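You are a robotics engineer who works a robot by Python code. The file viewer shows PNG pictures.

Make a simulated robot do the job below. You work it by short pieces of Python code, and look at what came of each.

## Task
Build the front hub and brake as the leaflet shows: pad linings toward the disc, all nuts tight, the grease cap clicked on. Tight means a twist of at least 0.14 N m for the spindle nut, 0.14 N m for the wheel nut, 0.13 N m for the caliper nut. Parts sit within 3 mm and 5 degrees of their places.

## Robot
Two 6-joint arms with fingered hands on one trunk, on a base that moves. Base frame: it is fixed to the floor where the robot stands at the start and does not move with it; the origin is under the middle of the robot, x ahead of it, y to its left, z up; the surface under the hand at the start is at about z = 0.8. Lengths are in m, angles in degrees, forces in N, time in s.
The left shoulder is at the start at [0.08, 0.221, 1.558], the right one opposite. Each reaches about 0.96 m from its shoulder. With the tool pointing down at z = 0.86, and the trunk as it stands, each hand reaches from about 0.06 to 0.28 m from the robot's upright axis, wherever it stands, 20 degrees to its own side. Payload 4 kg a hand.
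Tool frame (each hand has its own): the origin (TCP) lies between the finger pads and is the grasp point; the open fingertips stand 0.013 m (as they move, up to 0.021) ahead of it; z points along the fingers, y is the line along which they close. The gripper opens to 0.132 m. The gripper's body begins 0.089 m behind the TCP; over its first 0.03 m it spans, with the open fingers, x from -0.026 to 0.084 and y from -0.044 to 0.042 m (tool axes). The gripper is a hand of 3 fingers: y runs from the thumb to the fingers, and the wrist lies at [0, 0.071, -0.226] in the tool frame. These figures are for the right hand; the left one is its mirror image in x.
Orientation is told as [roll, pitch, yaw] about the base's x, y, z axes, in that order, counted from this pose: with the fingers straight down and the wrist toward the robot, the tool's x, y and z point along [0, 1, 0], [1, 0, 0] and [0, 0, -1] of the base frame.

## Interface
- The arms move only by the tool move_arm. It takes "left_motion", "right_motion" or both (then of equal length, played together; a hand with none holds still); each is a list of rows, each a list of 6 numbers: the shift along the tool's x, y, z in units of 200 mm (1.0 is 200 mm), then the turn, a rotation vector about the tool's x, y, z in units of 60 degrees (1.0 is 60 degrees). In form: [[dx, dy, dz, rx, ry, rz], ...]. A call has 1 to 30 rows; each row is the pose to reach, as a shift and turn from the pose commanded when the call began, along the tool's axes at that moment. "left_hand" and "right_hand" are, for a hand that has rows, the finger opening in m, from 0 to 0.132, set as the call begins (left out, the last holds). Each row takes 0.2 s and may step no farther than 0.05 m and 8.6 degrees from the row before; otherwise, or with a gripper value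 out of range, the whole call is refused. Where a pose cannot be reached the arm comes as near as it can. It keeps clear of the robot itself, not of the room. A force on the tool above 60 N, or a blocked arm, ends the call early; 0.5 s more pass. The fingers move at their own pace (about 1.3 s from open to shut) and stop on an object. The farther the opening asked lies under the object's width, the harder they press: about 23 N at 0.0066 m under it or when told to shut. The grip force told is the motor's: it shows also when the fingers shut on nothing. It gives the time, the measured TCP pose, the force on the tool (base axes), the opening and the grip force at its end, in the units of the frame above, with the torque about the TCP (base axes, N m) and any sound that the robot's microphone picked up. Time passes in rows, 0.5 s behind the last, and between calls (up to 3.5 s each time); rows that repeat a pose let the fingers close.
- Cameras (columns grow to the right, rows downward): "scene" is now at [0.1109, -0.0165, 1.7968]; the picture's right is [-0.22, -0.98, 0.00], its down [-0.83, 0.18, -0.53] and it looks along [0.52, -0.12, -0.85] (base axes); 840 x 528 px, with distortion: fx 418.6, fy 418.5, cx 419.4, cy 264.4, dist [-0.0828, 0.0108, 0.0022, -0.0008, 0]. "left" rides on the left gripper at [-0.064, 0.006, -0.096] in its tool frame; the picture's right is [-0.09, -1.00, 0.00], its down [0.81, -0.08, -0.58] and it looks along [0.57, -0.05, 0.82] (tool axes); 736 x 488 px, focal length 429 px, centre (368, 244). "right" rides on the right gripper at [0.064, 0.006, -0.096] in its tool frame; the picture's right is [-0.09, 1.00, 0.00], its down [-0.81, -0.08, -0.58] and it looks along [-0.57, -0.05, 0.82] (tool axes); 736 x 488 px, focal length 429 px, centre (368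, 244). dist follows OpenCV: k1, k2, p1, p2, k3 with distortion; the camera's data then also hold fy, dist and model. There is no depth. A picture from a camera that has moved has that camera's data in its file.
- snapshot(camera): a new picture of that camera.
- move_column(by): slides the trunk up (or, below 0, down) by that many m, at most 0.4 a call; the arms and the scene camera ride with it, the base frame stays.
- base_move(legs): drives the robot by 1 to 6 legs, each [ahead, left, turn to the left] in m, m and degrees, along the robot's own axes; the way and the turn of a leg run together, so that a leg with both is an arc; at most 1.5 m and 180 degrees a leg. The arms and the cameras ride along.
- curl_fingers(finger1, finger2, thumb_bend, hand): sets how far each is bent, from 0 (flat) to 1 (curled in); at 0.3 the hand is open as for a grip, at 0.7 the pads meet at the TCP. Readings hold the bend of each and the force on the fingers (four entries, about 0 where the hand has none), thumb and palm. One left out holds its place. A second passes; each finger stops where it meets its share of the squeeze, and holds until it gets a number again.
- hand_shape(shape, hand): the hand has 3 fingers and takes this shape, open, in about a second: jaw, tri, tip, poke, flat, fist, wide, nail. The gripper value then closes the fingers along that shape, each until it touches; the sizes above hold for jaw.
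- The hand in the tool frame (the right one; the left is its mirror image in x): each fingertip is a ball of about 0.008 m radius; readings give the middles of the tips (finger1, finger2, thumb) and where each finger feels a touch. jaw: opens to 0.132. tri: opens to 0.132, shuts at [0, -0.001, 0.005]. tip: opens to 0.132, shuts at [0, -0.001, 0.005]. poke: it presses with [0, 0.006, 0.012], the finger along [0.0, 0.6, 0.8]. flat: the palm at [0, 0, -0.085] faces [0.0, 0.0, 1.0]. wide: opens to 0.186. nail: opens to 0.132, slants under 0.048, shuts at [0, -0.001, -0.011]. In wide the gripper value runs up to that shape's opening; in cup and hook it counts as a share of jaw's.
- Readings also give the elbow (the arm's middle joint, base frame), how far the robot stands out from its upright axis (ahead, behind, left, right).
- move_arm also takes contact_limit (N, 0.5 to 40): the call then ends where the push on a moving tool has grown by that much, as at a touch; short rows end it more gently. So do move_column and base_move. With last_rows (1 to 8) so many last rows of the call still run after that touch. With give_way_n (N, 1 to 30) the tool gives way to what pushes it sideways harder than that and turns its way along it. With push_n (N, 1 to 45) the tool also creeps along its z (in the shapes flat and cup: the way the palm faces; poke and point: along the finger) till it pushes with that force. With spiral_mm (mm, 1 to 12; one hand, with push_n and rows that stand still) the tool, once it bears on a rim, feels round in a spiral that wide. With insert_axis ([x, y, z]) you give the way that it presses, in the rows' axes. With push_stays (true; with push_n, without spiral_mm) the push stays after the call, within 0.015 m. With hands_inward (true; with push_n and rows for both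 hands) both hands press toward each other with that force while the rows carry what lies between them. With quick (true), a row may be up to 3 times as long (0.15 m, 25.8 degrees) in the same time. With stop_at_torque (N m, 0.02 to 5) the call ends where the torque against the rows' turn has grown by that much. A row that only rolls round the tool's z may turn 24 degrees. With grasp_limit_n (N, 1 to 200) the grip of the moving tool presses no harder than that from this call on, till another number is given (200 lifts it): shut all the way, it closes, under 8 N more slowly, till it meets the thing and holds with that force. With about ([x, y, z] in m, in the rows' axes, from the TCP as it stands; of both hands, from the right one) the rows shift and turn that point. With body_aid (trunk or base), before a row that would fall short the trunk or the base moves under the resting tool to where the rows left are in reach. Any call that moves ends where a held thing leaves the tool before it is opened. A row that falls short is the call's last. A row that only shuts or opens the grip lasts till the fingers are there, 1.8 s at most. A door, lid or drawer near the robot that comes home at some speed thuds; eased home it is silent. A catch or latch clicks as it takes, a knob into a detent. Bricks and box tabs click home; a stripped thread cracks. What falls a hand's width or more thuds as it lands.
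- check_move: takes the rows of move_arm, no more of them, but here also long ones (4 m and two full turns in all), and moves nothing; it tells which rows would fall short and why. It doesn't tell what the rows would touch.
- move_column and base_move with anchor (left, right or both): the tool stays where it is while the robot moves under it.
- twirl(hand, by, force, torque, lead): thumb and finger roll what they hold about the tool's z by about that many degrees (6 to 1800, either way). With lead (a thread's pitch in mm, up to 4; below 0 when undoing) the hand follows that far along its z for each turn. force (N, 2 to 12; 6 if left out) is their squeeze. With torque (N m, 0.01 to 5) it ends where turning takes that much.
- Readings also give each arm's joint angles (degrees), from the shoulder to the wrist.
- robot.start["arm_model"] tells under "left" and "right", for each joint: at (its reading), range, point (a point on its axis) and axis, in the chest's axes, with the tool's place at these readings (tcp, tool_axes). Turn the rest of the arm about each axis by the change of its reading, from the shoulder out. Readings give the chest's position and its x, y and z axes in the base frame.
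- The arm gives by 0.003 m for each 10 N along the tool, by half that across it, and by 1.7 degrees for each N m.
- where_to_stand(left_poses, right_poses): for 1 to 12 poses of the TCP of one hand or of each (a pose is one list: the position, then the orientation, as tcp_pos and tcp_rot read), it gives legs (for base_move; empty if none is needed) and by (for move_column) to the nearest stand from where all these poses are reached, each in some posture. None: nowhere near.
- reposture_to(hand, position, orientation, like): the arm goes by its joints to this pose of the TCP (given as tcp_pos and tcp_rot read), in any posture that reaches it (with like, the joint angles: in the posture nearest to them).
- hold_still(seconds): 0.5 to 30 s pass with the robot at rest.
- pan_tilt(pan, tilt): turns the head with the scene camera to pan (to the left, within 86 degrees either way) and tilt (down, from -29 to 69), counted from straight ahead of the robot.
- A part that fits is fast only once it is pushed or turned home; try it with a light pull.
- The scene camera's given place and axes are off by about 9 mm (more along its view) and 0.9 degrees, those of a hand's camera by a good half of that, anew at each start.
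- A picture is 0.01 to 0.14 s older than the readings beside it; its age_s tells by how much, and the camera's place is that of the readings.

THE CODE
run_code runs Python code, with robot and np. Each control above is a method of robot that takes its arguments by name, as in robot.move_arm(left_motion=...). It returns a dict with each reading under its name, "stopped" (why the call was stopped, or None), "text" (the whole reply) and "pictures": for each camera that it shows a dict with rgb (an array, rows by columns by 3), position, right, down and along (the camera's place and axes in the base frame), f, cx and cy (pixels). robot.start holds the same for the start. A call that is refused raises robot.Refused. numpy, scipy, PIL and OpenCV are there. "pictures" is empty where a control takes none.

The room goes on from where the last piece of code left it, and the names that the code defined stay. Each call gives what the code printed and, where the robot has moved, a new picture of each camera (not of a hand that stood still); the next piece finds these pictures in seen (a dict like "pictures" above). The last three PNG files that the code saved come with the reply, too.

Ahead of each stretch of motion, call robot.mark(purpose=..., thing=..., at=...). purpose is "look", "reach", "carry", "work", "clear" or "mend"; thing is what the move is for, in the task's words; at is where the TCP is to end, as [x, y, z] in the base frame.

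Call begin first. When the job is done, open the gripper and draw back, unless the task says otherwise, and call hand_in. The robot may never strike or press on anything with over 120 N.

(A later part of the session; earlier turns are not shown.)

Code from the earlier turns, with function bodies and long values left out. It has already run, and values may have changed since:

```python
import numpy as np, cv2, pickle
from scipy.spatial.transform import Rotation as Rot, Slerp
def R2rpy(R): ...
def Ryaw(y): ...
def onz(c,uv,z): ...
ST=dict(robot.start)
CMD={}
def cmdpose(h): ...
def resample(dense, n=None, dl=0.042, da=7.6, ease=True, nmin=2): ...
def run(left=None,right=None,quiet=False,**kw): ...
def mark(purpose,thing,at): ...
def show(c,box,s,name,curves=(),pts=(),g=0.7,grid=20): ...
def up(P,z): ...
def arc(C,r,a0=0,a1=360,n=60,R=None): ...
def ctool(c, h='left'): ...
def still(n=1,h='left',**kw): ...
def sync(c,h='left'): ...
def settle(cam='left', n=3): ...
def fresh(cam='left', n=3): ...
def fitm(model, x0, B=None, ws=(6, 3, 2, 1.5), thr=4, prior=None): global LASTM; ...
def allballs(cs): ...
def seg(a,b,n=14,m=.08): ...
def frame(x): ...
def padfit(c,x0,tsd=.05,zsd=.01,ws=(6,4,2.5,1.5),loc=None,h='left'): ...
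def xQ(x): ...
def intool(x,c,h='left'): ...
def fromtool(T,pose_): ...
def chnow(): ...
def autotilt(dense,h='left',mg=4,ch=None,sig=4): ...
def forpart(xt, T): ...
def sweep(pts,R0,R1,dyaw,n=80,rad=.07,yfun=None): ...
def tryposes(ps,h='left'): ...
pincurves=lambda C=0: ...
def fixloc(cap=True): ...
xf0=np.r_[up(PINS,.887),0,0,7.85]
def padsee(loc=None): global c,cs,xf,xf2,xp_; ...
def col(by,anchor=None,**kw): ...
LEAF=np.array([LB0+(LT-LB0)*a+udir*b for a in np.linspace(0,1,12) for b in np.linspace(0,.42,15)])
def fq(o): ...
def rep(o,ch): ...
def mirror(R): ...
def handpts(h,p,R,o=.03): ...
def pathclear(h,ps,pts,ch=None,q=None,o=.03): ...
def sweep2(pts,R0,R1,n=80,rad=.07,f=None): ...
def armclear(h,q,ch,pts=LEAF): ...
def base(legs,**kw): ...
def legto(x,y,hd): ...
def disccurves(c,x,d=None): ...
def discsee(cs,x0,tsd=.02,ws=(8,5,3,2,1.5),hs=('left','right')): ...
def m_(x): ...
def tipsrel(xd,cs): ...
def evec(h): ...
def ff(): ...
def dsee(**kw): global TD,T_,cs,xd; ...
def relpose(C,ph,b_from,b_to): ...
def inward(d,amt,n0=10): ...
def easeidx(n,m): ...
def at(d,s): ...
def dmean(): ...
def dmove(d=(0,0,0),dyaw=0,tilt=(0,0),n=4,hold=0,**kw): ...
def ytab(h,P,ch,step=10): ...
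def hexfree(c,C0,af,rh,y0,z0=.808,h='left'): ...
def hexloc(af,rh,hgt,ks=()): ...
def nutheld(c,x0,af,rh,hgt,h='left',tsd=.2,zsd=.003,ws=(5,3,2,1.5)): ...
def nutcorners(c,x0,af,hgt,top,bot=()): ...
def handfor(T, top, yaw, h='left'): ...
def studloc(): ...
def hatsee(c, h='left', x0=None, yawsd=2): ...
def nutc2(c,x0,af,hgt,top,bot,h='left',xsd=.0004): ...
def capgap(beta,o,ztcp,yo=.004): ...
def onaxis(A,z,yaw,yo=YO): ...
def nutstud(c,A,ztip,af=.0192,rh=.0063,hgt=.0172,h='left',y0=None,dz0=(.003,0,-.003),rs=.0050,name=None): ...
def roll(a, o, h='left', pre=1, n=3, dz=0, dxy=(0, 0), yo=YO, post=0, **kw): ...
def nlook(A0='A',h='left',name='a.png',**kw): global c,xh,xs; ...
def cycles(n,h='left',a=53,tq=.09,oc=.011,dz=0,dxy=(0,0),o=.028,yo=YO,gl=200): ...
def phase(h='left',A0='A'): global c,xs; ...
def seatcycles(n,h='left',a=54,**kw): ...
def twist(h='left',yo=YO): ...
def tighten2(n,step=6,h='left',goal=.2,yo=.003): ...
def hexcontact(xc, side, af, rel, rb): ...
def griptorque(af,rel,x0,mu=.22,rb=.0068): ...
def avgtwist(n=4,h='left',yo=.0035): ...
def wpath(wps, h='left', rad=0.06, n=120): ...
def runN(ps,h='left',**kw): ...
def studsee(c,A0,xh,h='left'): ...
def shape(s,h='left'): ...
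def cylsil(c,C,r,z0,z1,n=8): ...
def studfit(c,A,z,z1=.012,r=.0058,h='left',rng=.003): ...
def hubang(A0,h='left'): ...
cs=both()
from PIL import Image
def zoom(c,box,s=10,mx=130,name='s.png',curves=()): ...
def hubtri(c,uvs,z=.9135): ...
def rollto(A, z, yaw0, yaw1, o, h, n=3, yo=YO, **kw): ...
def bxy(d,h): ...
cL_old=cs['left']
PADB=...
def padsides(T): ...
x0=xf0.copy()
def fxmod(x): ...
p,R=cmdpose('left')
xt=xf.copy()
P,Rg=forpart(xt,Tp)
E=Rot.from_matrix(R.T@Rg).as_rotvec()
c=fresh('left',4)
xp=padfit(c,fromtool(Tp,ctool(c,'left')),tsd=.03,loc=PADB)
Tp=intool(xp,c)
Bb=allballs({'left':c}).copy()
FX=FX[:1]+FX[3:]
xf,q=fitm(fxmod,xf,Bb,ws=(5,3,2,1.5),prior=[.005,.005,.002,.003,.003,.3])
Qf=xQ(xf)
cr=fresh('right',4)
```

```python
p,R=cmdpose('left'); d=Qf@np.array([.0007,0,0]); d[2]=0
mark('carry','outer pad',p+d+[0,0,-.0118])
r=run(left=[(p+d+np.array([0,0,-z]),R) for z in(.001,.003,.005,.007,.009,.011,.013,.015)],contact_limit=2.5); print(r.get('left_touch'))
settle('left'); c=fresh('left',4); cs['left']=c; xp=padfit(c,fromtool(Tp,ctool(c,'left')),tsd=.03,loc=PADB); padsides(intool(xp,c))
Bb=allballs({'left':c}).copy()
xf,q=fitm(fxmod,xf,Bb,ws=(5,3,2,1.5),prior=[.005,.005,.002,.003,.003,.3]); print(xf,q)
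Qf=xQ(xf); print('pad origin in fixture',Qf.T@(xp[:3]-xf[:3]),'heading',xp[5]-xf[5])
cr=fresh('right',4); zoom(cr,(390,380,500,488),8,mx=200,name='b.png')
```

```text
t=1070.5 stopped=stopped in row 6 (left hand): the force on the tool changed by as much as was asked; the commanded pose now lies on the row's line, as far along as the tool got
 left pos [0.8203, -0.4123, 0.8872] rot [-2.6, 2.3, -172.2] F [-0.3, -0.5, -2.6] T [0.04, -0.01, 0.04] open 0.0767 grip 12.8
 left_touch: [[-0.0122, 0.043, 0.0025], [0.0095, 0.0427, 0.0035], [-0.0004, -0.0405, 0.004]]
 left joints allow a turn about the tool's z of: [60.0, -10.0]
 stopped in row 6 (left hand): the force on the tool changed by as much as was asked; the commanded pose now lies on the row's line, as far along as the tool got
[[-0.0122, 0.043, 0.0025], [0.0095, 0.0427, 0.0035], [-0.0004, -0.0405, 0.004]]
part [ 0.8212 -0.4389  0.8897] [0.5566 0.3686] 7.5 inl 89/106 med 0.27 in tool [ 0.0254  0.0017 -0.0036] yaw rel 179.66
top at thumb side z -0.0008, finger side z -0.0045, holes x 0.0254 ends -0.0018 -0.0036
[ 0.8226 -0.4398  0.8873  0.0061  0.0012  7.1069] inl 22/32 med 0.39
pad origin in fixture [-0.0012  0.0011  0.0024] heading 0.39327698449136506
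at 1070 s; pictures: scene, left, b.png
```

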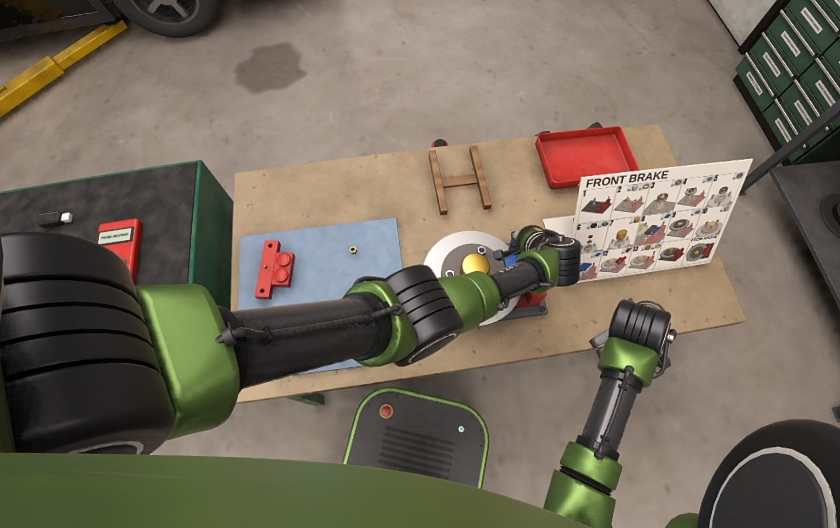

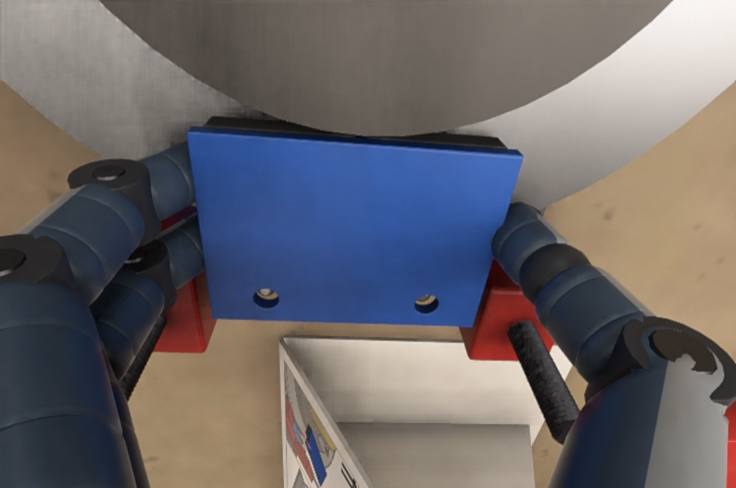

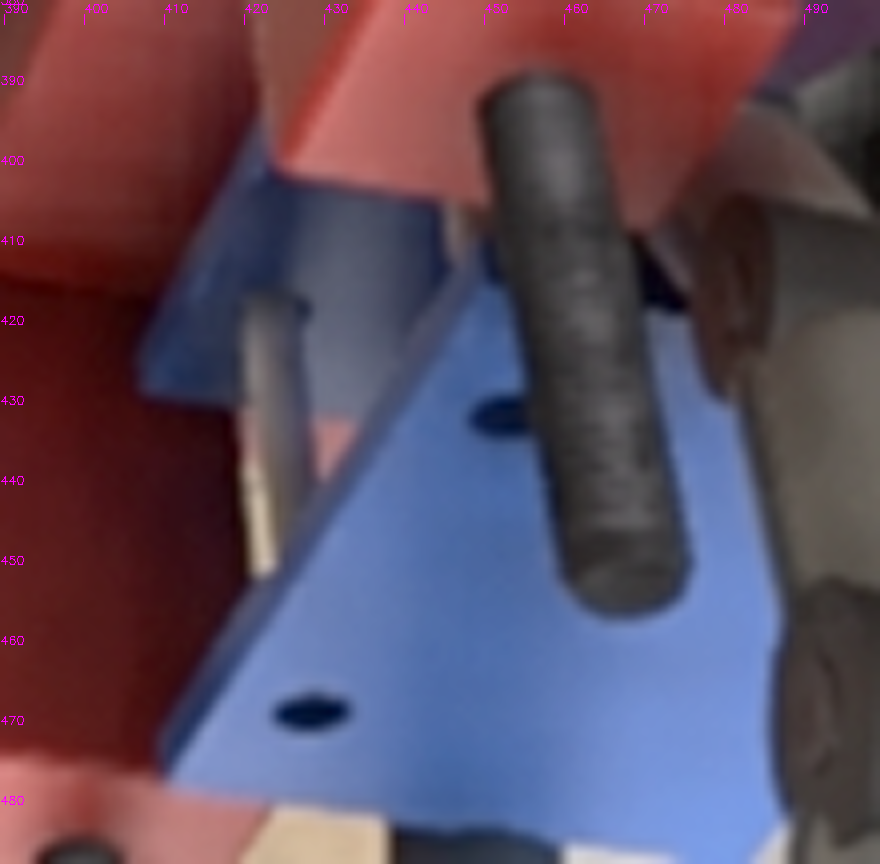

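```python
zoom(c,(240,275,300,320),14,mx=220,name='a.png',curves=[arc(frame(xp)([-.025,0,0]),.0039,n=30),arc(frame(xp)([-.025,0,-.0024]),.0015,n=16)])
zoom(c,(400,280,460,325),14,mx=220,name='b.png',curves=[arc(frame(xp)([.025,0,0]),.0039,n=30),arc(frame(xp)([.025,0,-.0024]),.0015,n=16)])
print(ST['left_fingertips']); p,R=ctool(c,'left'); print([np.round(p+R@np.array(t),4) for t in ST['left_fingertips']])
```

```text
[[-0.0113, 0.048, 0.0048], [0.0122, 0.0471, 0.0044], [0.0007, -0.047, 0.0035]]
[array([ 0.7706, -0.4085,  0.8812]), array([ 0.7748, -0.4316,  0.8806]), array([ 0.8663, -0.4075,  0.8856])]
at 1070 s; pictures: a.png, b.png
```

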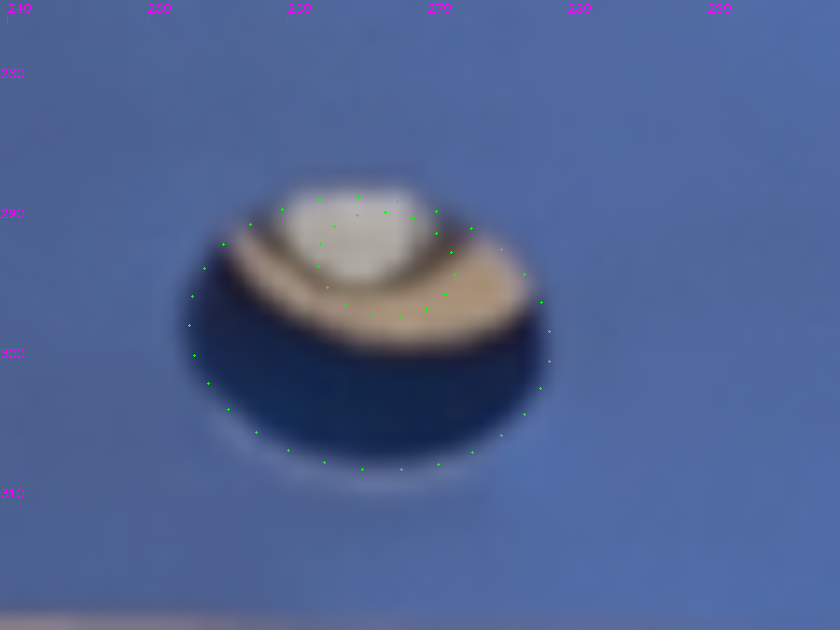

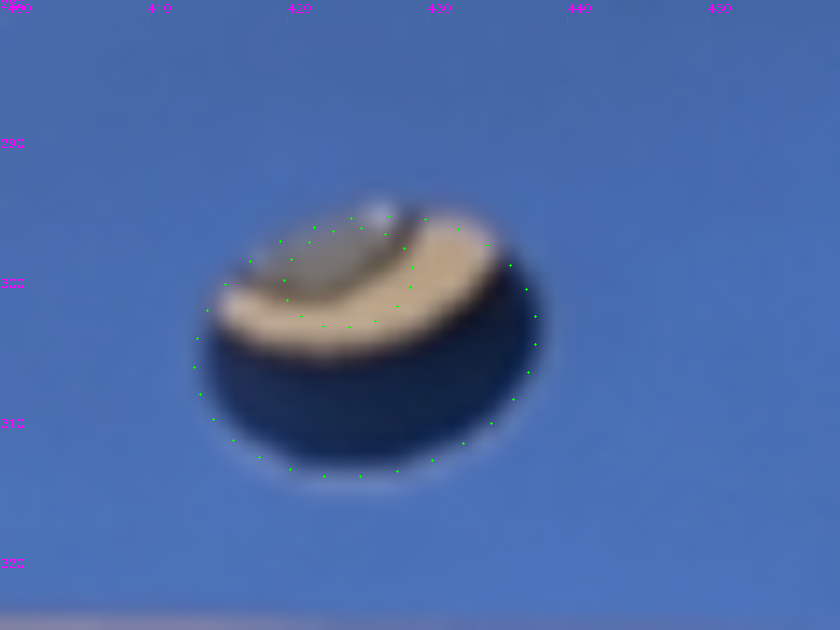

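```python
CMD['left']=None; p,R=cmdpose('left')
mark('clear','outer pad',p+[0,0,.05])
r=run(left=[(p+np.array([0,0,d]),R) for d in(0,0,0,.006,.018,.034,.046,.05)],left_hand=.091); print(r.get('heard'))
settle('left'); c=fresh('left',4); cs['left']=c
x0=xp.copy(); x0[2]-=.004; xp=padfit(c,x0,tsd=.03,loc=PADB)
FX=[arc([s_*.0608,-.0121,.0405],.0045,-170,-10,14) for s_ in(-1,1)]+[seg([s_*.048,-.0282,0],[s_*.074,-.0282,0],8) for s_ in(-1,1)]+[seg([s_*.048,.0041,0],[s_*.074,.0041,0],8) for s_ in(-1,1)]+[arc([0,.1308,.005],.076,-140,-40,40),arc([0,.1308,-.015],.1204,-175,-125,16),arc([0,.1308,-.015],.1204,-55,-5,16)]
Bb=allballs({'left':c}).copy(); xf[5]=7.85
xf,q=fitm(fxmod,xf,Bb,ws=(5,3,2,1.5),prior=[.005,.005,.002,.003,.003,.3]); print(xf,q)
Qf=xQ(xf); print('pad origin in fixture',Qf.T@(xp[:3]-xf[:3]),'heading',xp[5]-xf[5])
cr=fresh('right',4); zoom(cr,(390,380,500,488),8,mx=200,name='b.png')
```

```text
t=1073.3 stopped=None
 left pos [0.82, -0.4133, 0.9367] rot [-2.6, 2.4, -172.1] F [-0.1, 0.6, -0.2] T [0.02, 0.0, 0.01] open 0.0909 grip 0.1
 left joints allow a turn about the tool's z of: [50.0, -40.0]
None
part [ 0.8221 -0.4393  0.8865] [1.2676 0.418 ] 6.92 inl 105/118 med 0.23 in tool [0.0277 0.0032 0.0501] yaw rel 178.88
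[ 0.8229 -0.4399  0.8859  0.006  -0.0007  8.0394] inl 79/106 med 0.37
pad origin in fixture [-0.0006  0.0008  0.0006] heading -1.1208316393162896
at 1073 s; pictures: scene, left, b.png
```

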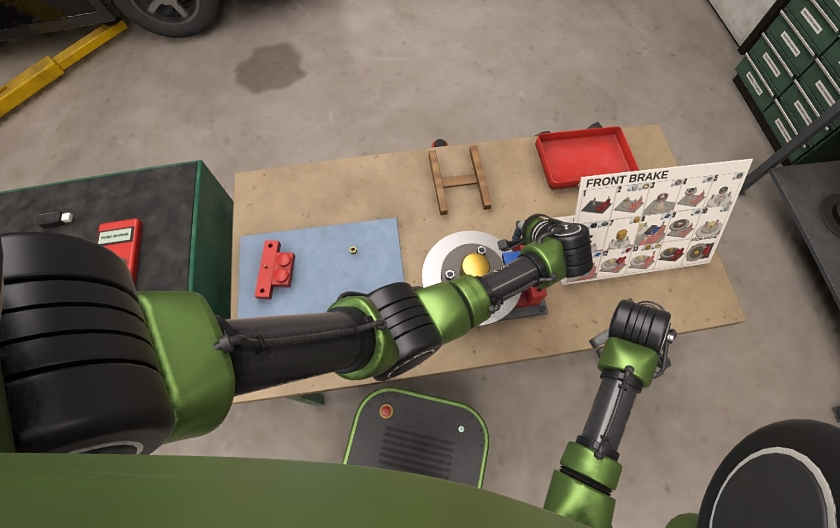

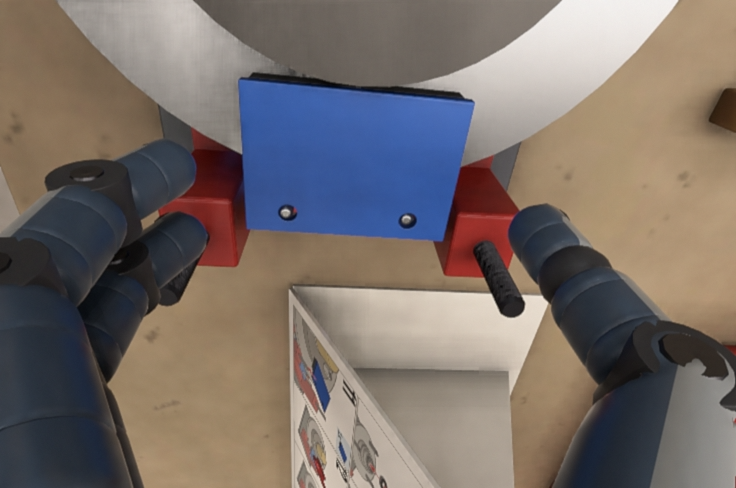

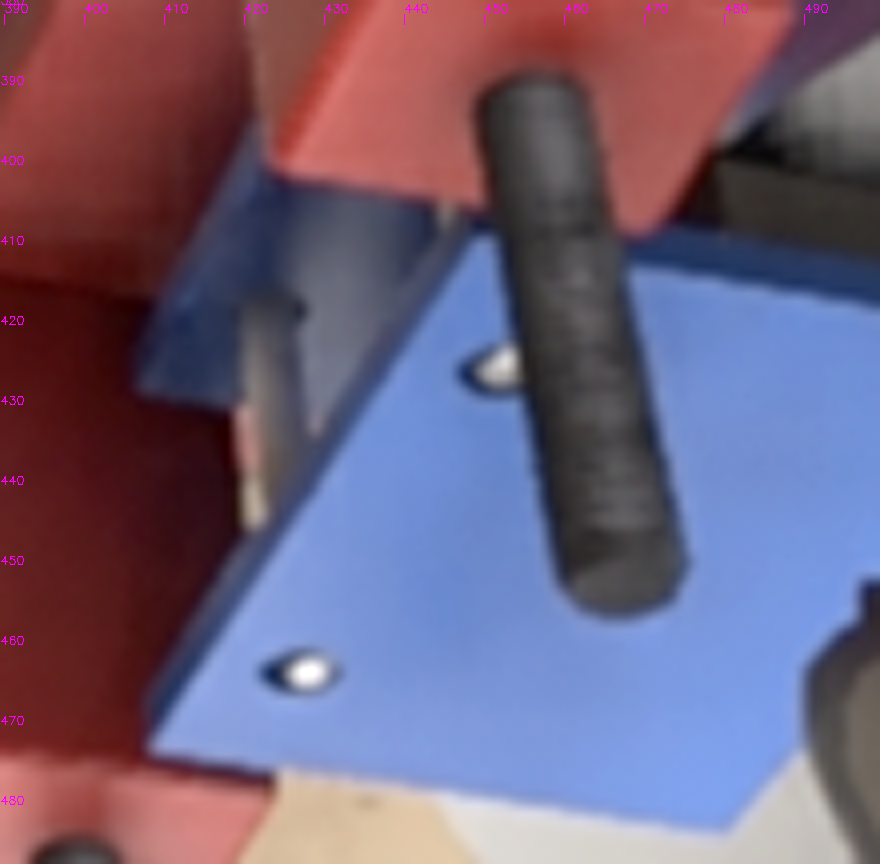

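```python
xpad_final=xp.copy(); xfix_L=xf.copy()
Image.fromarray(cL_old['rgb'].astype('uint8')).save('a.png')
sc=fresh('scene',4); cs['scene']=sc; zoom(sc,(235,225,325,315),9,mx=255,name='b.png')
```

```text
at 1073 s; pictures: a.png, b.png
```

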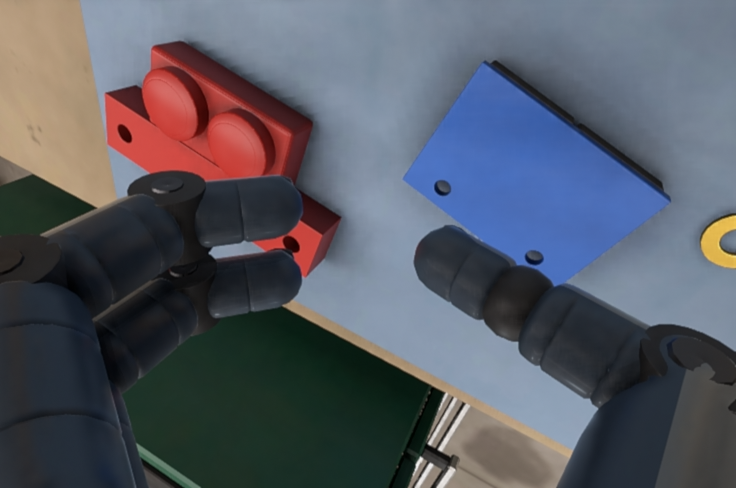

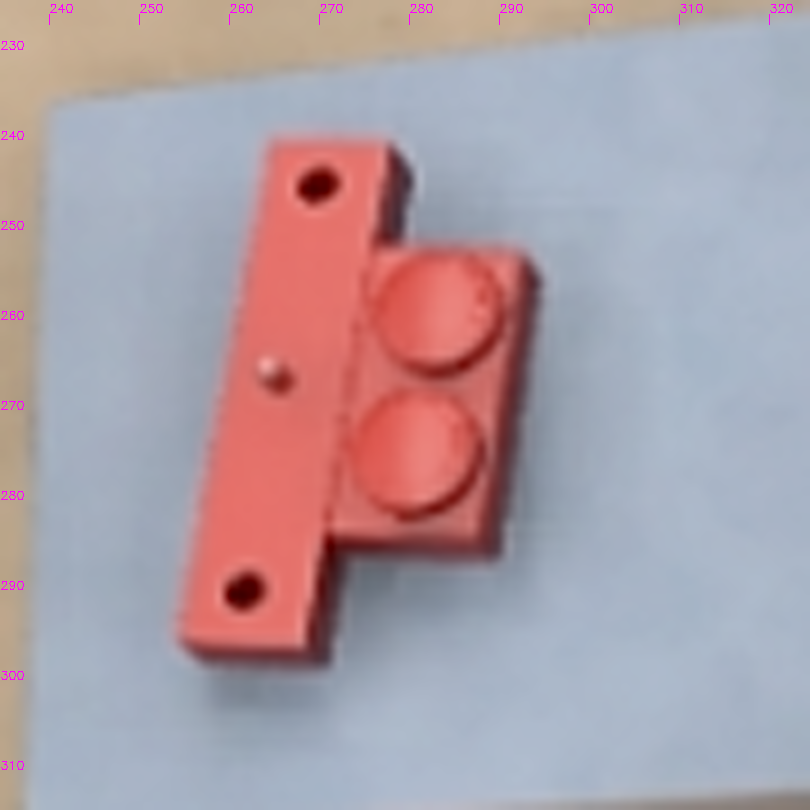

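```python
c0=cL_old
def calloc(d,vis=None):
    # origin: between the holes, on the top face; v toward the jaw
    hs,hr,bl,b0,b1,jw,j1,H,bu,bv,br,bh=d
    o={'h-':arc([-hs,0,0],hr,n=24),'h+':arc([hs,0,0],hr,n=24),
       'back':seg([-bl,b0,0],[bl,b0,0],24),'e-':seg([-bl,b0,0],[-bl,b1,0],8),'e+':seg([bl,b0,0],[bl,b1,0],8),
       'f-':seg([-bl,b1,0],[-jw,b1,0],8),'f+':seg([bl,b1,0],[jw,b1,0],8),
       'f-b':seg([-bl,b1,-H],[-jw-.004,b1,-H],6),'f+b':seg([bl,b1,-H],[jw+.004,b1,-H],6),
       'e-b':seg([-bl,b0,-H],[-bl,b1,-H],8),'e+b':seg([bl,b0,-H],[bl,b1,-H],8),
       'jf':seg([-jw,j1,0],[jw,j1,0],16),'jfb':seg([-jw,j1,-H],[jw,j1,-H],16),
       'j-':seg([-jw,b1,0],[-jw,j1,0],8),'j+':seg([jw,b1,0],[jw,j1,0],8),'j-b':seg([-jw,b1,-H],[-jw,j1,-H],8),'j+b':seg([jw,b1,-H],[jw,j1,-H],8),
       'b-':arc([-bu,bv,bh],br,n=24),'b+':arc([bu,bv,bh],br,n=24)}
    return [o[k] for k in(vis or o)]
for nm,uv,z in(('hole far',(124.5,133),.831),('hole near',(291,244.5),.831),('bar far front',(106,93),.831),('bar far back',(108,146),.831),('bar far front foot',(136,85),.808),('bar near front',(324,235),.831),('bar near front foot',(341,216),.808),('bar near back',(304,277),.831),('jaw far',(152,46),.831),('jaw far foot',(182,41),.808),('jaw near',(296,133),.831),('jaw near foot',(312,122),.808)):
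    print(nm,np.ravel(onz(c0,np.array(uv,float),z)))
```

```text
hole far [0.9094 0.1974 0.831 ]
hole near [0.7878 0.2031 0.831 ]
bar far front [0.9218 0.178  0.831 ]
bar far back [0.9241 0.2146 0.831 ]
bar far front foot [0.9249 0.1799 0.808 ]
bar near front [0.7713 0.184  0.831 ]
bar near front foot [0.7733 0.1858 0.808 ]
bar near back [0.7746 0.2202 0.831 ]
jaw far [0.8873 0.1361 0.831 ]
jaw far foot [0.8906 0.1383 0.808 ]
jaw near [0.8003 0.1384 0.831 ]
jaw near foot [0.805  0.1424 0.808 ]
at 1073 s; pictures: none, as the robot has not moved
```

```python
vis=['h-','h+','back','e-','e+','f-','f+','f-b','f+b','e+b','jf','jfb','j-','j+','j+b']
d0=np.array([.0608,.0054,.0755,-.0165,.018,.0445,.063,.024,.0215,.04,.018,.01])
def cm(x):
    d=d0.copy(); d[1:8]=x[4:11]; return [(c0,frame(np.r_[x[:3],0,0,x[3]])(P)) for P in calloc(d,vis)]
x0=np.r_[.8486,.2003,.831,177.5,d0[1:8]]
x,q=fitm(cm,x0,allballs({'left':c0}),ws=(6,4,2.5,1.5),prior=[.005,.005,.005,3]+[.003]*7); print(x,q)
CALD=d0.copy(); CALD[1:8]=x[4:11]; xc=np.r_[x[:3],0,0,x[3]]
show(c0,(90,25,360,290),3.5,'a.png',[P for _,P in cm(x)]+[frame(xc)(P) for P in calloc(CALD,['b-','b+'])])
```

```text
[  0.8489   0.2006   0.8307 177.5928   0.0053   0.0757  -0.0167   0.0192   0.0432   0.0621   0.0205] inl 122/137 med 0.17
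at 1073 s; pictures: a.png
```

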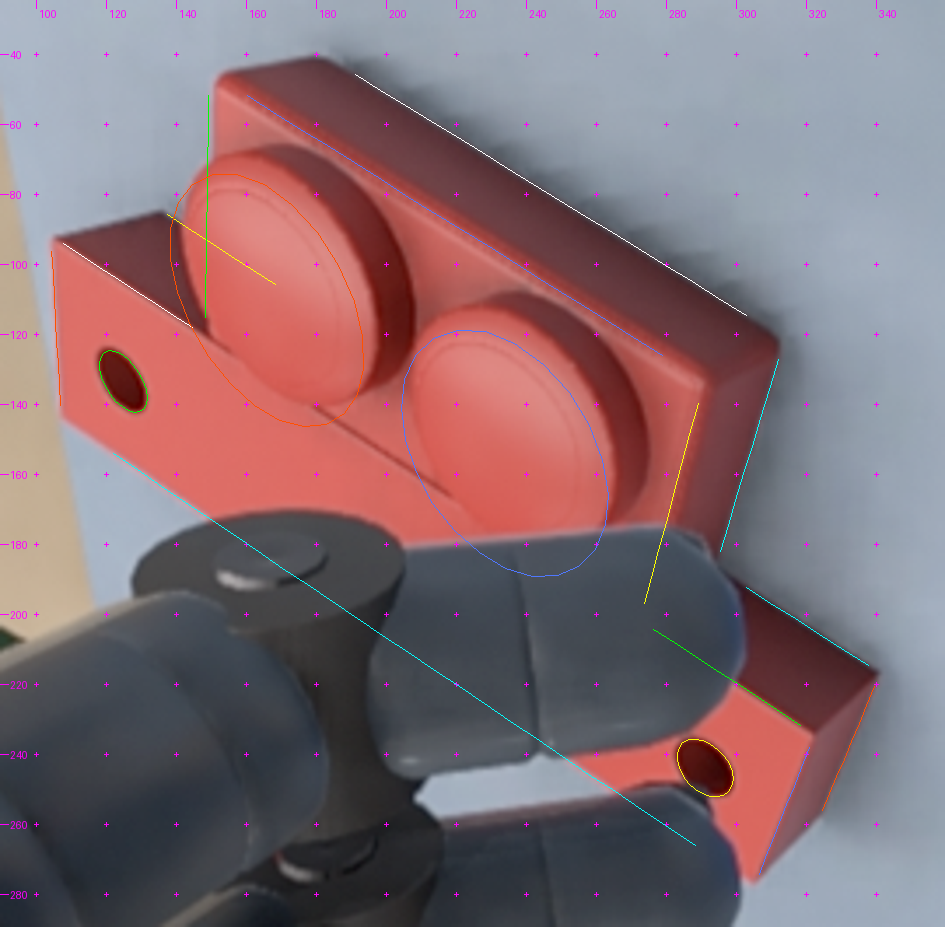

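```python
PC=frame(xc)([0,.0232,0]); yc=xc[5]+90-360; print(PC,yc)
CMD['left']=None; p,R=cmdpose('left')
dn=wpath([(p,-172),([.815,-.385,.985],-170),([.815,-.20,.985],-145),(up(PC,.93)+[-.005,-.04,0],-97),(up(PC,.872),yc)],rad=.06)
# blend out the present tilt
E0=Rot.from_matrix(R@Ryaw(-172).T).as_rotvec(); dn=[(P,Rot.from_rotvec(E0*max(0,1-i/30)).as_matrix()@Rk) for i,(P,Rk) in enumerate(dn)]
ps=resample(dn); print(tryposes(ps,'left')); print(pathclear('left',ps,LEAF,o=.1)); print(np.round([q[0] for q in ps],3).tolist())
ch=chnow(); PCD=frame(xfix_L)([0,-.0121+.0232,.017]); print(PCD)
for P in(up(PC,.826),up(PC,.86),[.75,.05,.85],[.72,0,.85],[.74,-.1,.88],up(PCD,.97),PCD): print(np.round(P,3),ytab('left',np.array(P),ch))
```

```text
[0.8479 0.1774 0.8307] -92.40724825043719
17 {'err': np.float64(0.0), 'margin': np.float64(25.5), 'jump': np.float64(12.7), 'elbow': 60, 'q': array([ 25.,   1.,   0.,  78., -41., -72., -93.])} every row is in reach left fingertips at the last pose, as now bent (base frame): [[0.834, 0.124, 0.868], [0.858, 0.123, 0.868], [0.85, 0.232, 0.869]]
True
arm 0.122 hand 0.127 margin 26 err 0.0 q [25, 1, 78, -41, -72, -93]
[[0.818, -0.401, 0.955], [0.816, -0.369, 0.979], [0.815, -0.329, 0.985], [0.815, -0.288, 0.985], [0.815, -0.247, 0.985], [0.816, -0.207, 0.984], [0.818, -0.166, 0.979], [0.821, -0.126, 0.973], [0.824, -0.086, 0.966], [0.828, -0.046, 0.96], [0.831, -0.006, 0.953], [0.834, 0.034, 0.947], [0.838, 0.074, 0.94], [0.841, 0.113, 0.931], [0.844, 0.147, 0.91], [0.847, 0.168, 0.885], [0.848, 0.177, 0.872]]
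[ 0.8213 -0.429   0.903 ]
[0.848 0.177 0.826] ##.################################# az 21 d 0.39
[0.848 0.177 0.86 ] ##.################################# az 21 d 0.39
[0.75 0.05 0.85] .x##############.....#############xx az 3 d 0.27
[0.72 0.   0.85] ###############.....##########xxxx#. az -8 d 0.24
[ 0.74 -0.1   0.88] ###########.........#############.## az -27 d 0.29
[ 0.821 -0.429  0.97 ] ######s............s##########..#### az -54 d 0.58
[ 0.821 -0.429  0.903] ##s....................s#######.#### az -54 d 0.58
at 1073 s; pictures: scene
```

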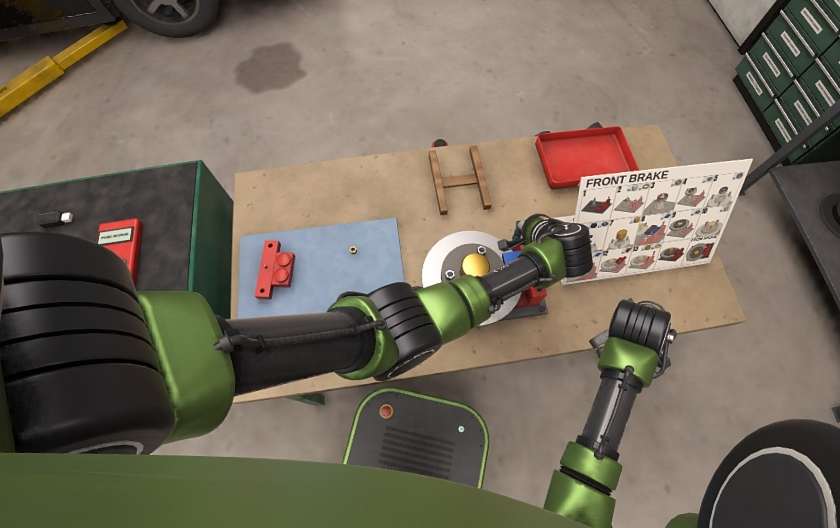

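```python
mark('reach','caliper',up(PC,.826))
r=run(left=ps,left_hand=.102)
settle('left'); c=fresh('left',4); cs['left']=c
CALV=lambda vis:calloc(CALD,vis)
xc2=padfit(c,xc,tsd=.005,loc=CALV(['h-','back','e-','f-','f+','jf','j+','j+b']))
show(c,(0,0,736,488),1.5,'a.png',[frame(xc2)(P) for P in CALV(None)])
```

```text
t=1078.1 stopped=None
 left pos [0.8467, 0.1785, 0.8744] rot [-0.3, 0.0, -92.1] F [0.0, 0.4, -0.5] T [0.0, -0.02, 0.02] open 0.1016 grip 0.2
 left joints allow a turn about the tool's z of: [60.0, -290.0]
part [0.8488 0.199  0.8309] [-0.0259  0.2516] 177.56 inl 73/96 med 0.18 in tool [ 0.0001 -0.0222  0.044 ] yaw rel -90.24
at 1078 s; pictures: scene, left, a.png
```

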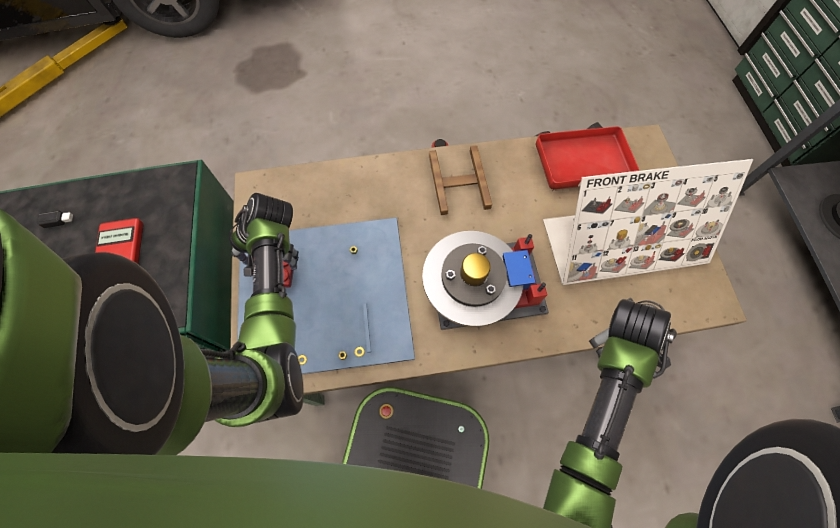

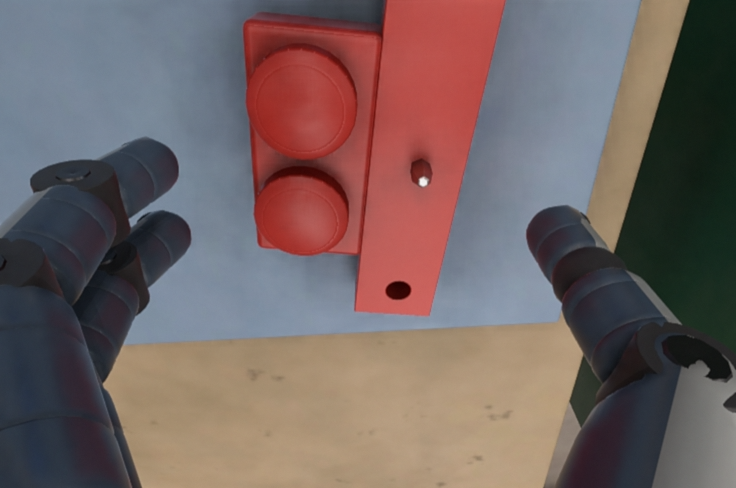

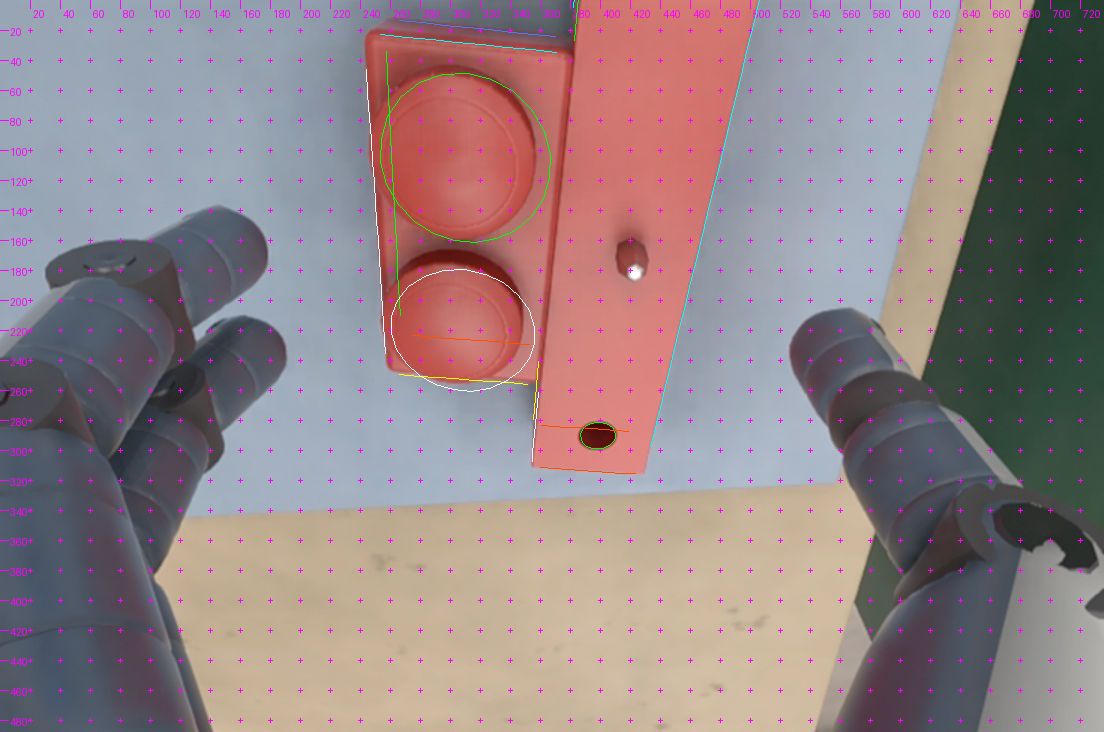

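```python
xc=xc2.copy(); xc[3:5]=0; sync(c,'left'); p,R=cmdpose('left')
P=frame(xc)([0,.0228,-.0065]); Rg=Ryaw(xc[5]-270)
r=run(left=[(p+(P-p)*s,Rg) for s in(.2,.5,.8,.95,1)])
mark('work','caliper',P)
r=still(4,left_hand=0,grasp_limit_n=200); print(r.get('left_touch'),r['left_fingertips'],r['left_finger forces'])
settle('left'); c=fresh('left',3); CV=CALV(['h-','back','e-','f-','f+','jf']); xc=padfit(c,xc,tsd=.005,loc=CV); Tc=intool(xc,c)
```

```text
t=1079.4 stopped=None
 left pos [0.8474, 0.1776, 0.8241] rot [0.0, 0.0, -92.6] F [-0.5, 0.2, -0.9] T [0.01, 0.0, 0.0] open 0.1016 grip 0.0
 left joints allow a turn about the tool's z of: [60.0, -290.0]
t=1081.3 stopped=None
 left pos [0.8471, 0.1771, 0.8232] rot [0.1, -0.2, -92.7] F [0.3, 1.3, 0.3] T [-0.08, 0.01, -0.01] open 0.0729 grip 23.3
 left_mean force: [0.29, 0.35, 0.08]
 left_touch: [[-0.0121, 0.04, 0.0045], [0.0111, 0.0403, 0.005], [-0.0003, -0.0397, 0.0043]]
 right_mean force: [0.09, 0.33, -0.04]
 left joints allow a turn about the tool's z of: [60.0, -290.0]
[[-0.0121, 0.04, 0.0045], [0.0111, 0.0403, 0.005], [-0.0003, -0.0397, 0.0043]] [[-0.0129, 0.0455, 0.005], [0.0123, 0.0458, 0.0047], [0.0002, -0.0445, 0.004]] [11.7, 11.5, 0.0, 0.0, 25.0, 0.1]
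part [0.848  0.1999 0.8318] [-0.0652 -0.3999] 177.34 inl 61/71 med 0.21 in tool [-0.0004 -0.0225 -0.0071] yaw rel -89.99
at 1081 s; pictures: scene, left
```

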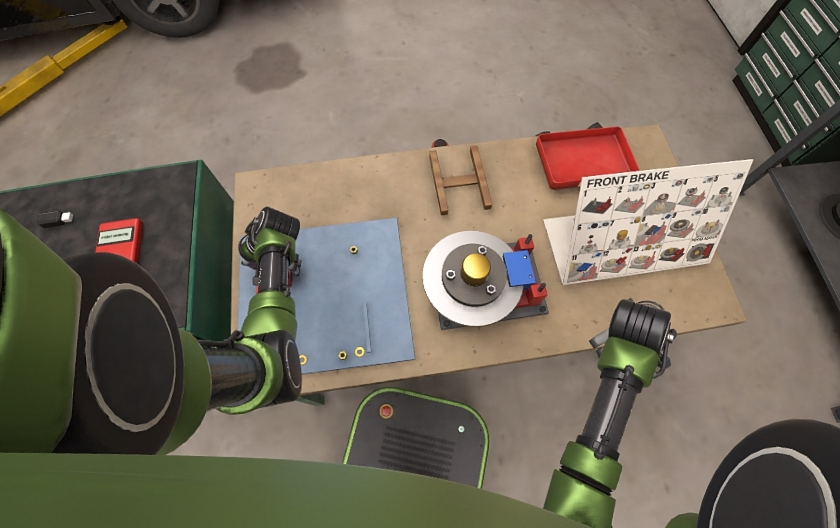

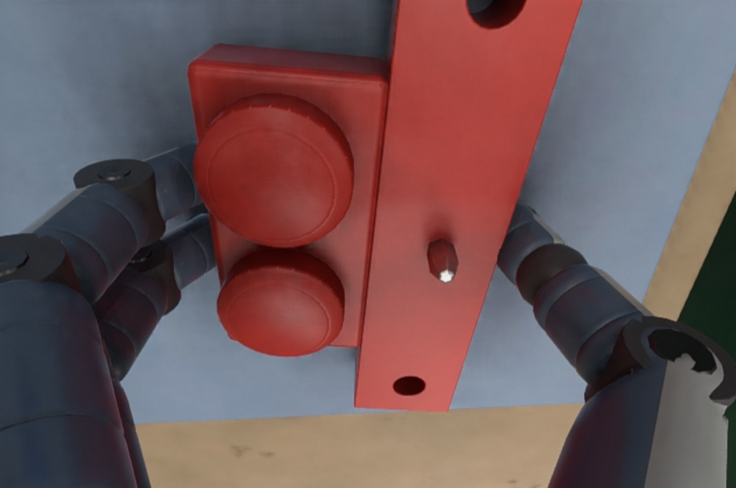

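```python
p,R=cmdpose('left')
mark('carry','caliper',PCD)
r=run(left=[(p+np.array([0,0,d]),R) for d in(.002,.005,.009,.013,.016,.016)]); print(r.get('left_touch'),r['left_finger forces'])
settle('left'); c=fresh('left',3); xc=padfit(c,fromtool(Tc,ctool(c,'left')),tsd=.05,loc=CV); Tc=intool(xc,c)
```

```text
t=1082.7 stopped=None
 left pos [0.8483, 0.1771, 0.8391] rot [0.1, -0.1, -92.7] F [0.4, -0.2, -6.7] T [-0.03, 0.0, 0.0] open 0.0729 grip 23.6
 left_touch: [[-0.0119, 0.0395, 0.0041], [0.0111, 0.0401, 0.0047], [-0.0004, -0.0397, 0.0041]]
 left joints allow a turn about the tool's z of: [60.0, -290.0]
[[-0.0119, 0.0395, 0.0041], [0.0111, 0.0401, 0.0047], [-0.0004, -0.0397, 0.0041]] [12.2, 12.2, 0.0, 0.1, 24.3, 0.1]
part [0.8477 0.1994 0.8467] [-0.312  -0.5817] 177.27 inl 57/72 med 0.25 in tool [-0.0007 -0.0225 -0.0068] yaw rel -90.09
at 1083 s; pictures: scene, left
```

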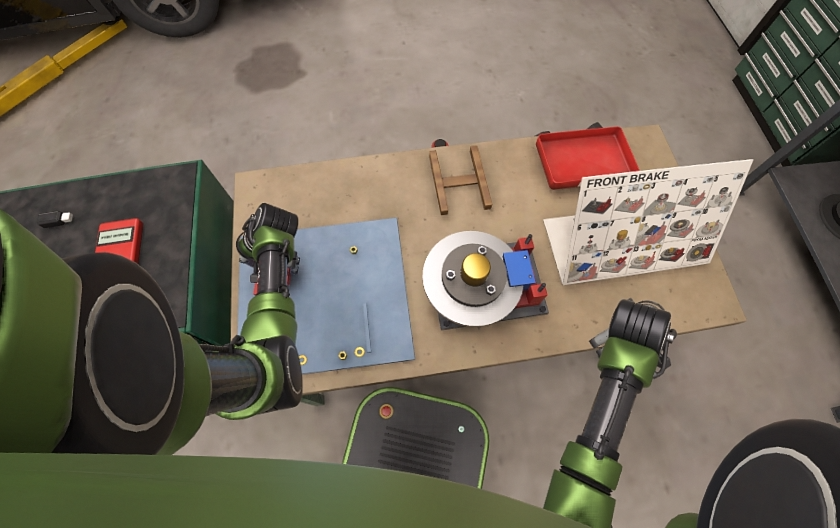

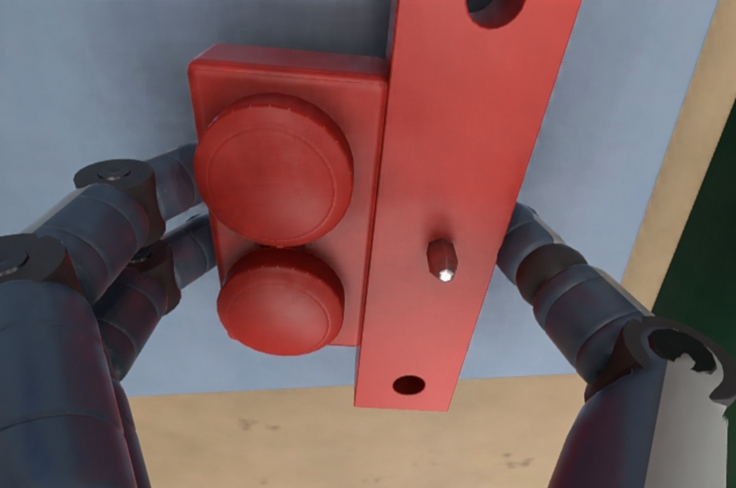

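```python
sync(c,'left'); p,R=cmdpose('left')
dn=wpath([(p,-92.7),([.851,.14,.851],-60),([.856,.055,.853],15),([.848,-.035,.858],72)],rad=.05)
ps=resample(dn,dl=.03,da=7.2); ok=tryposes(ps,'left')
if ok:
    r=run(left=ps); print(r.get('left_touch'),r['left_finger forces'])
    settle('left'); c=fresh('left',3); xc=padfit(c,fromtool(Tc,ctool(c,'left')),tsd=.05,loc=CV); Tc=intool(xc,c)
```

```text
25 {'err': np.float64(0.0), 'margin': np.float64(3.9), 'jump': np.float64(7.3), 'elbow': 56, 'q': array([ 13.,   4.,   0.,  71.,  38., -90.,  68.])} every row is in reach left fingertips at the last pose, as now bent (base frame): [[0.874, 0.005, 0.851], [0.851, 0.013, 0.851], [0.834, -0.077, 0.851]]
t=1088.2 stopped=None
 left pos [0.8487, -0.0341, 0.8562] rot [0.1, -0.2, 72.1] F [-0.4, 1.1, -6.0] T [0.04, 0.01, 0.04] open 0.0728 grip 23.5
 left_touch: [[-0.0116, 0.0416, 0.0053], [0.011, 0.0396, 0.0046], [0.0002, -0.0405, 0.0041]]
 left joints allow a turn about the tool's z of: [260.0, -90.0]
[[-0.0116, 0.0416, 0.0053], [0.011, 0.0396, 0.0046], [0.0002, -0.0405, 0.0041]] [11.9, 11.9, 0.1, 0.0, 23.8, 0.0]
part [ 0.8411 -0.0563  0.864 ] [0.0776 0.1106] -17.76 inl 64/73 med 0.26 in tool [-0.0003 -0.0223 -0.0067] yaw rel -89.89
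at 1088 s; pictures: scene, left
```

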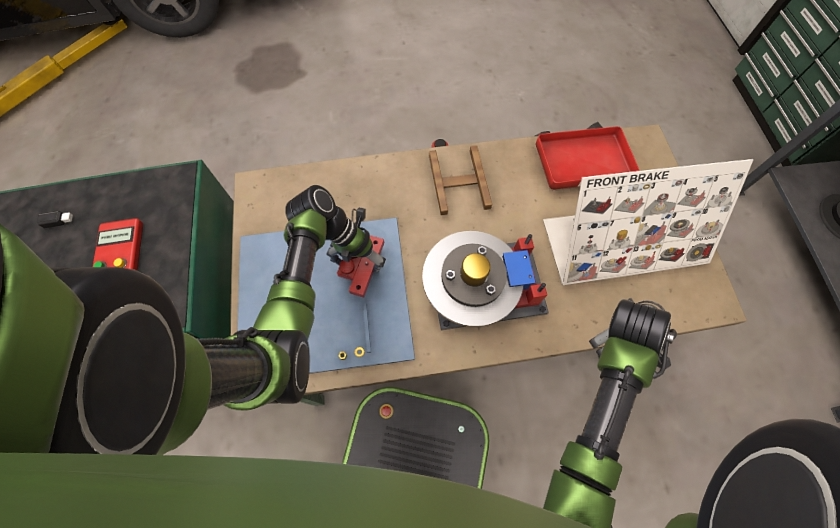

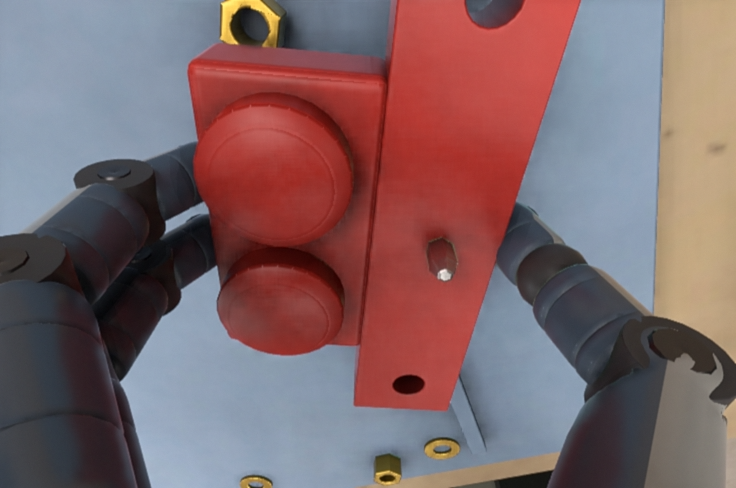

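```python
sync(c,'left'); p,R=cmdpose('left')
xt=xfix_L.copy(); xt[3:5]=0; xt[5]=7.85; xt[:3]=frame(xt)([0,-.0121+.03,.0405+.0227+.027]); Ph,Rh=forpart(xt,Tc); yh=R2rpy(Rh)[2]; print(Ph,R2rpy(Rh))
dn=wpath([(p,72),([.842,-.09,.915],80),([.83,-.20,.98],90),([.82,-.32,.982],96),(Ph,yh)],rad=.05)
ps=resample(dn,dl=.03); ps[-1]=(Ph,Rh); ok=tryposes(ps,'left'); print(pathclear('left',ps,LEAF,o=.075)); print(np.round([q[0] for q in ps],3).tolist())
```

```text
[ 0.8172 -0.4001  0.9695] [-0.075  -0.3299 97.7382]
15 {'err': np.float64(0.0), 'margin': np.float64(25.5), 'jump': np.float64(7.0), 'elbow': 73, 'q': array([-35.,  18.,   0.,  73.,  25., -58., 139.])} every row is in reach left fingertips at the last pose, as now bent (base frame): [[0.823, -0.352, 0.963], [0.799, -0.357, 0.963], [0.823, -0.444, 0.964]]
arm 0.131 hand 0.092 margin 25 err 0.0 q [-35, 18, 73, 25, -58, 139]
[[0.846, -0.046, 0.869], [0.844, -0.067, 0.89], [0.842, -0.089, 0.91], [0.84, -0.112, 0.928], [0.837, -0.138, 0.943], [0.834, -0.163, 0.958], [0.831, -0.189, 0.971], [0.829, -0.218, 0.978], [0.826, -0.247, 0.981], [0.824, -0.277, 0.981], [0.821, -0.306, 0.981], [0.82, -0.336, 0.979], [0.818, -0.365, 0.975], [0.818, -0.388, 0.971], [0.817, -0.4, 0.97]]
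at 1088 s; pictures: scene
```

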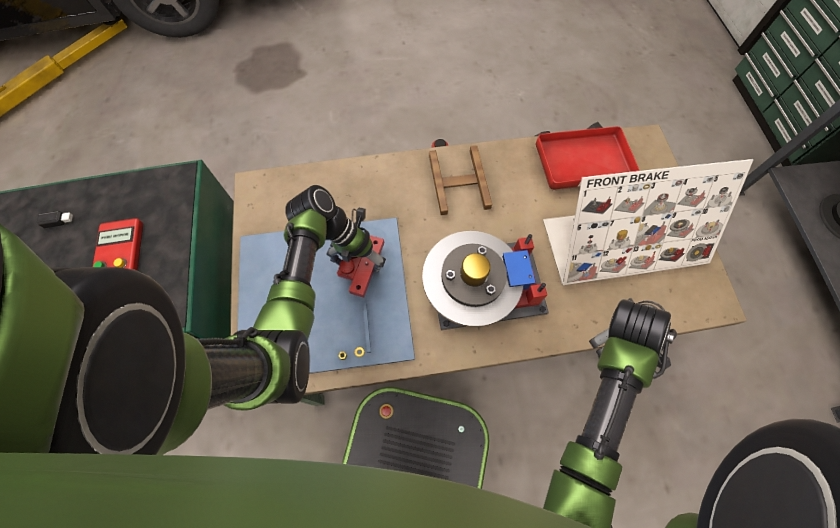

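```python
r=run(left=ps); print(r.get('left_touch'),r['left_finger forces'])
settle('left'); c=fresh('left',4); cs['left']=c; xc=padfit(c,fromtool(Tc,ctool(c,'left')),tsd=.05,loc=CV); Tc=intool(xc,c)
FXA=[arc([s_*.0608,-.0121,.0405],.0047,n=20) for s_ in(-1,1)]+[arc([s_*.0608,-.0121,0],.0047,n=20) for s_ in(-1,1)]+[seg([s_*.0466,-.0282,0],[s_*.0754,-.0282,0],8,0) for s_ in(-1,1)]+[seg([s_*.0754,.0041,0],[s_*.0754,-.0282,0],8,0) for s_ in(-1,1)]+[seg([s_*.0466,.0041,0],[s_*.0466,-.0282,0],8,0) for s_ in(-1,1)]+[arc([0,.1308,.005],.076,n=90),arc([0,.1308,-.015],.1204,n=120)]
xf=xfix_L.copy(); xf[3:5]=0; xf[5]=7.85
show(c,(0,0,736,488),1.5,'a.png',[frame(xf)(P) for P in FXA])
```

```text
t=1092.4 stopped=None
 left pos [0.8184, -0.4001, 0.9677] rot [-0.2, -0.2, 97.7] F [0.5, -0.5, -6.3] T [0.0, -0.01, 0.03] open 0.0728 grip 22.5
 left_touch: [[-0.0115, 0.0415, 0.004], [0.0107, 0.0402, 0.005], [-0.0009, -0.0397, 0.0034]]
 left joints allow a turn about the tool's z of: [120.0, -20.0]
[[-0.0115, 0.0415, 0.004], [0.0107, 0.0402, 0.005], [-0.0009, -0.0397, 0.0034]] [11.8, 11.8, 0.0, 0.0, 23.5, 0.0]
part [ 0.8213 -0.4213  0.9748] [ 0.2966 -0.2768] 7.77 inl 61/71 med 0.23 in tool [-0.0003 -0.0223 -0.0061] yaw rel -89.95
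at 1092 s; pictures: scene, left, a.png
```

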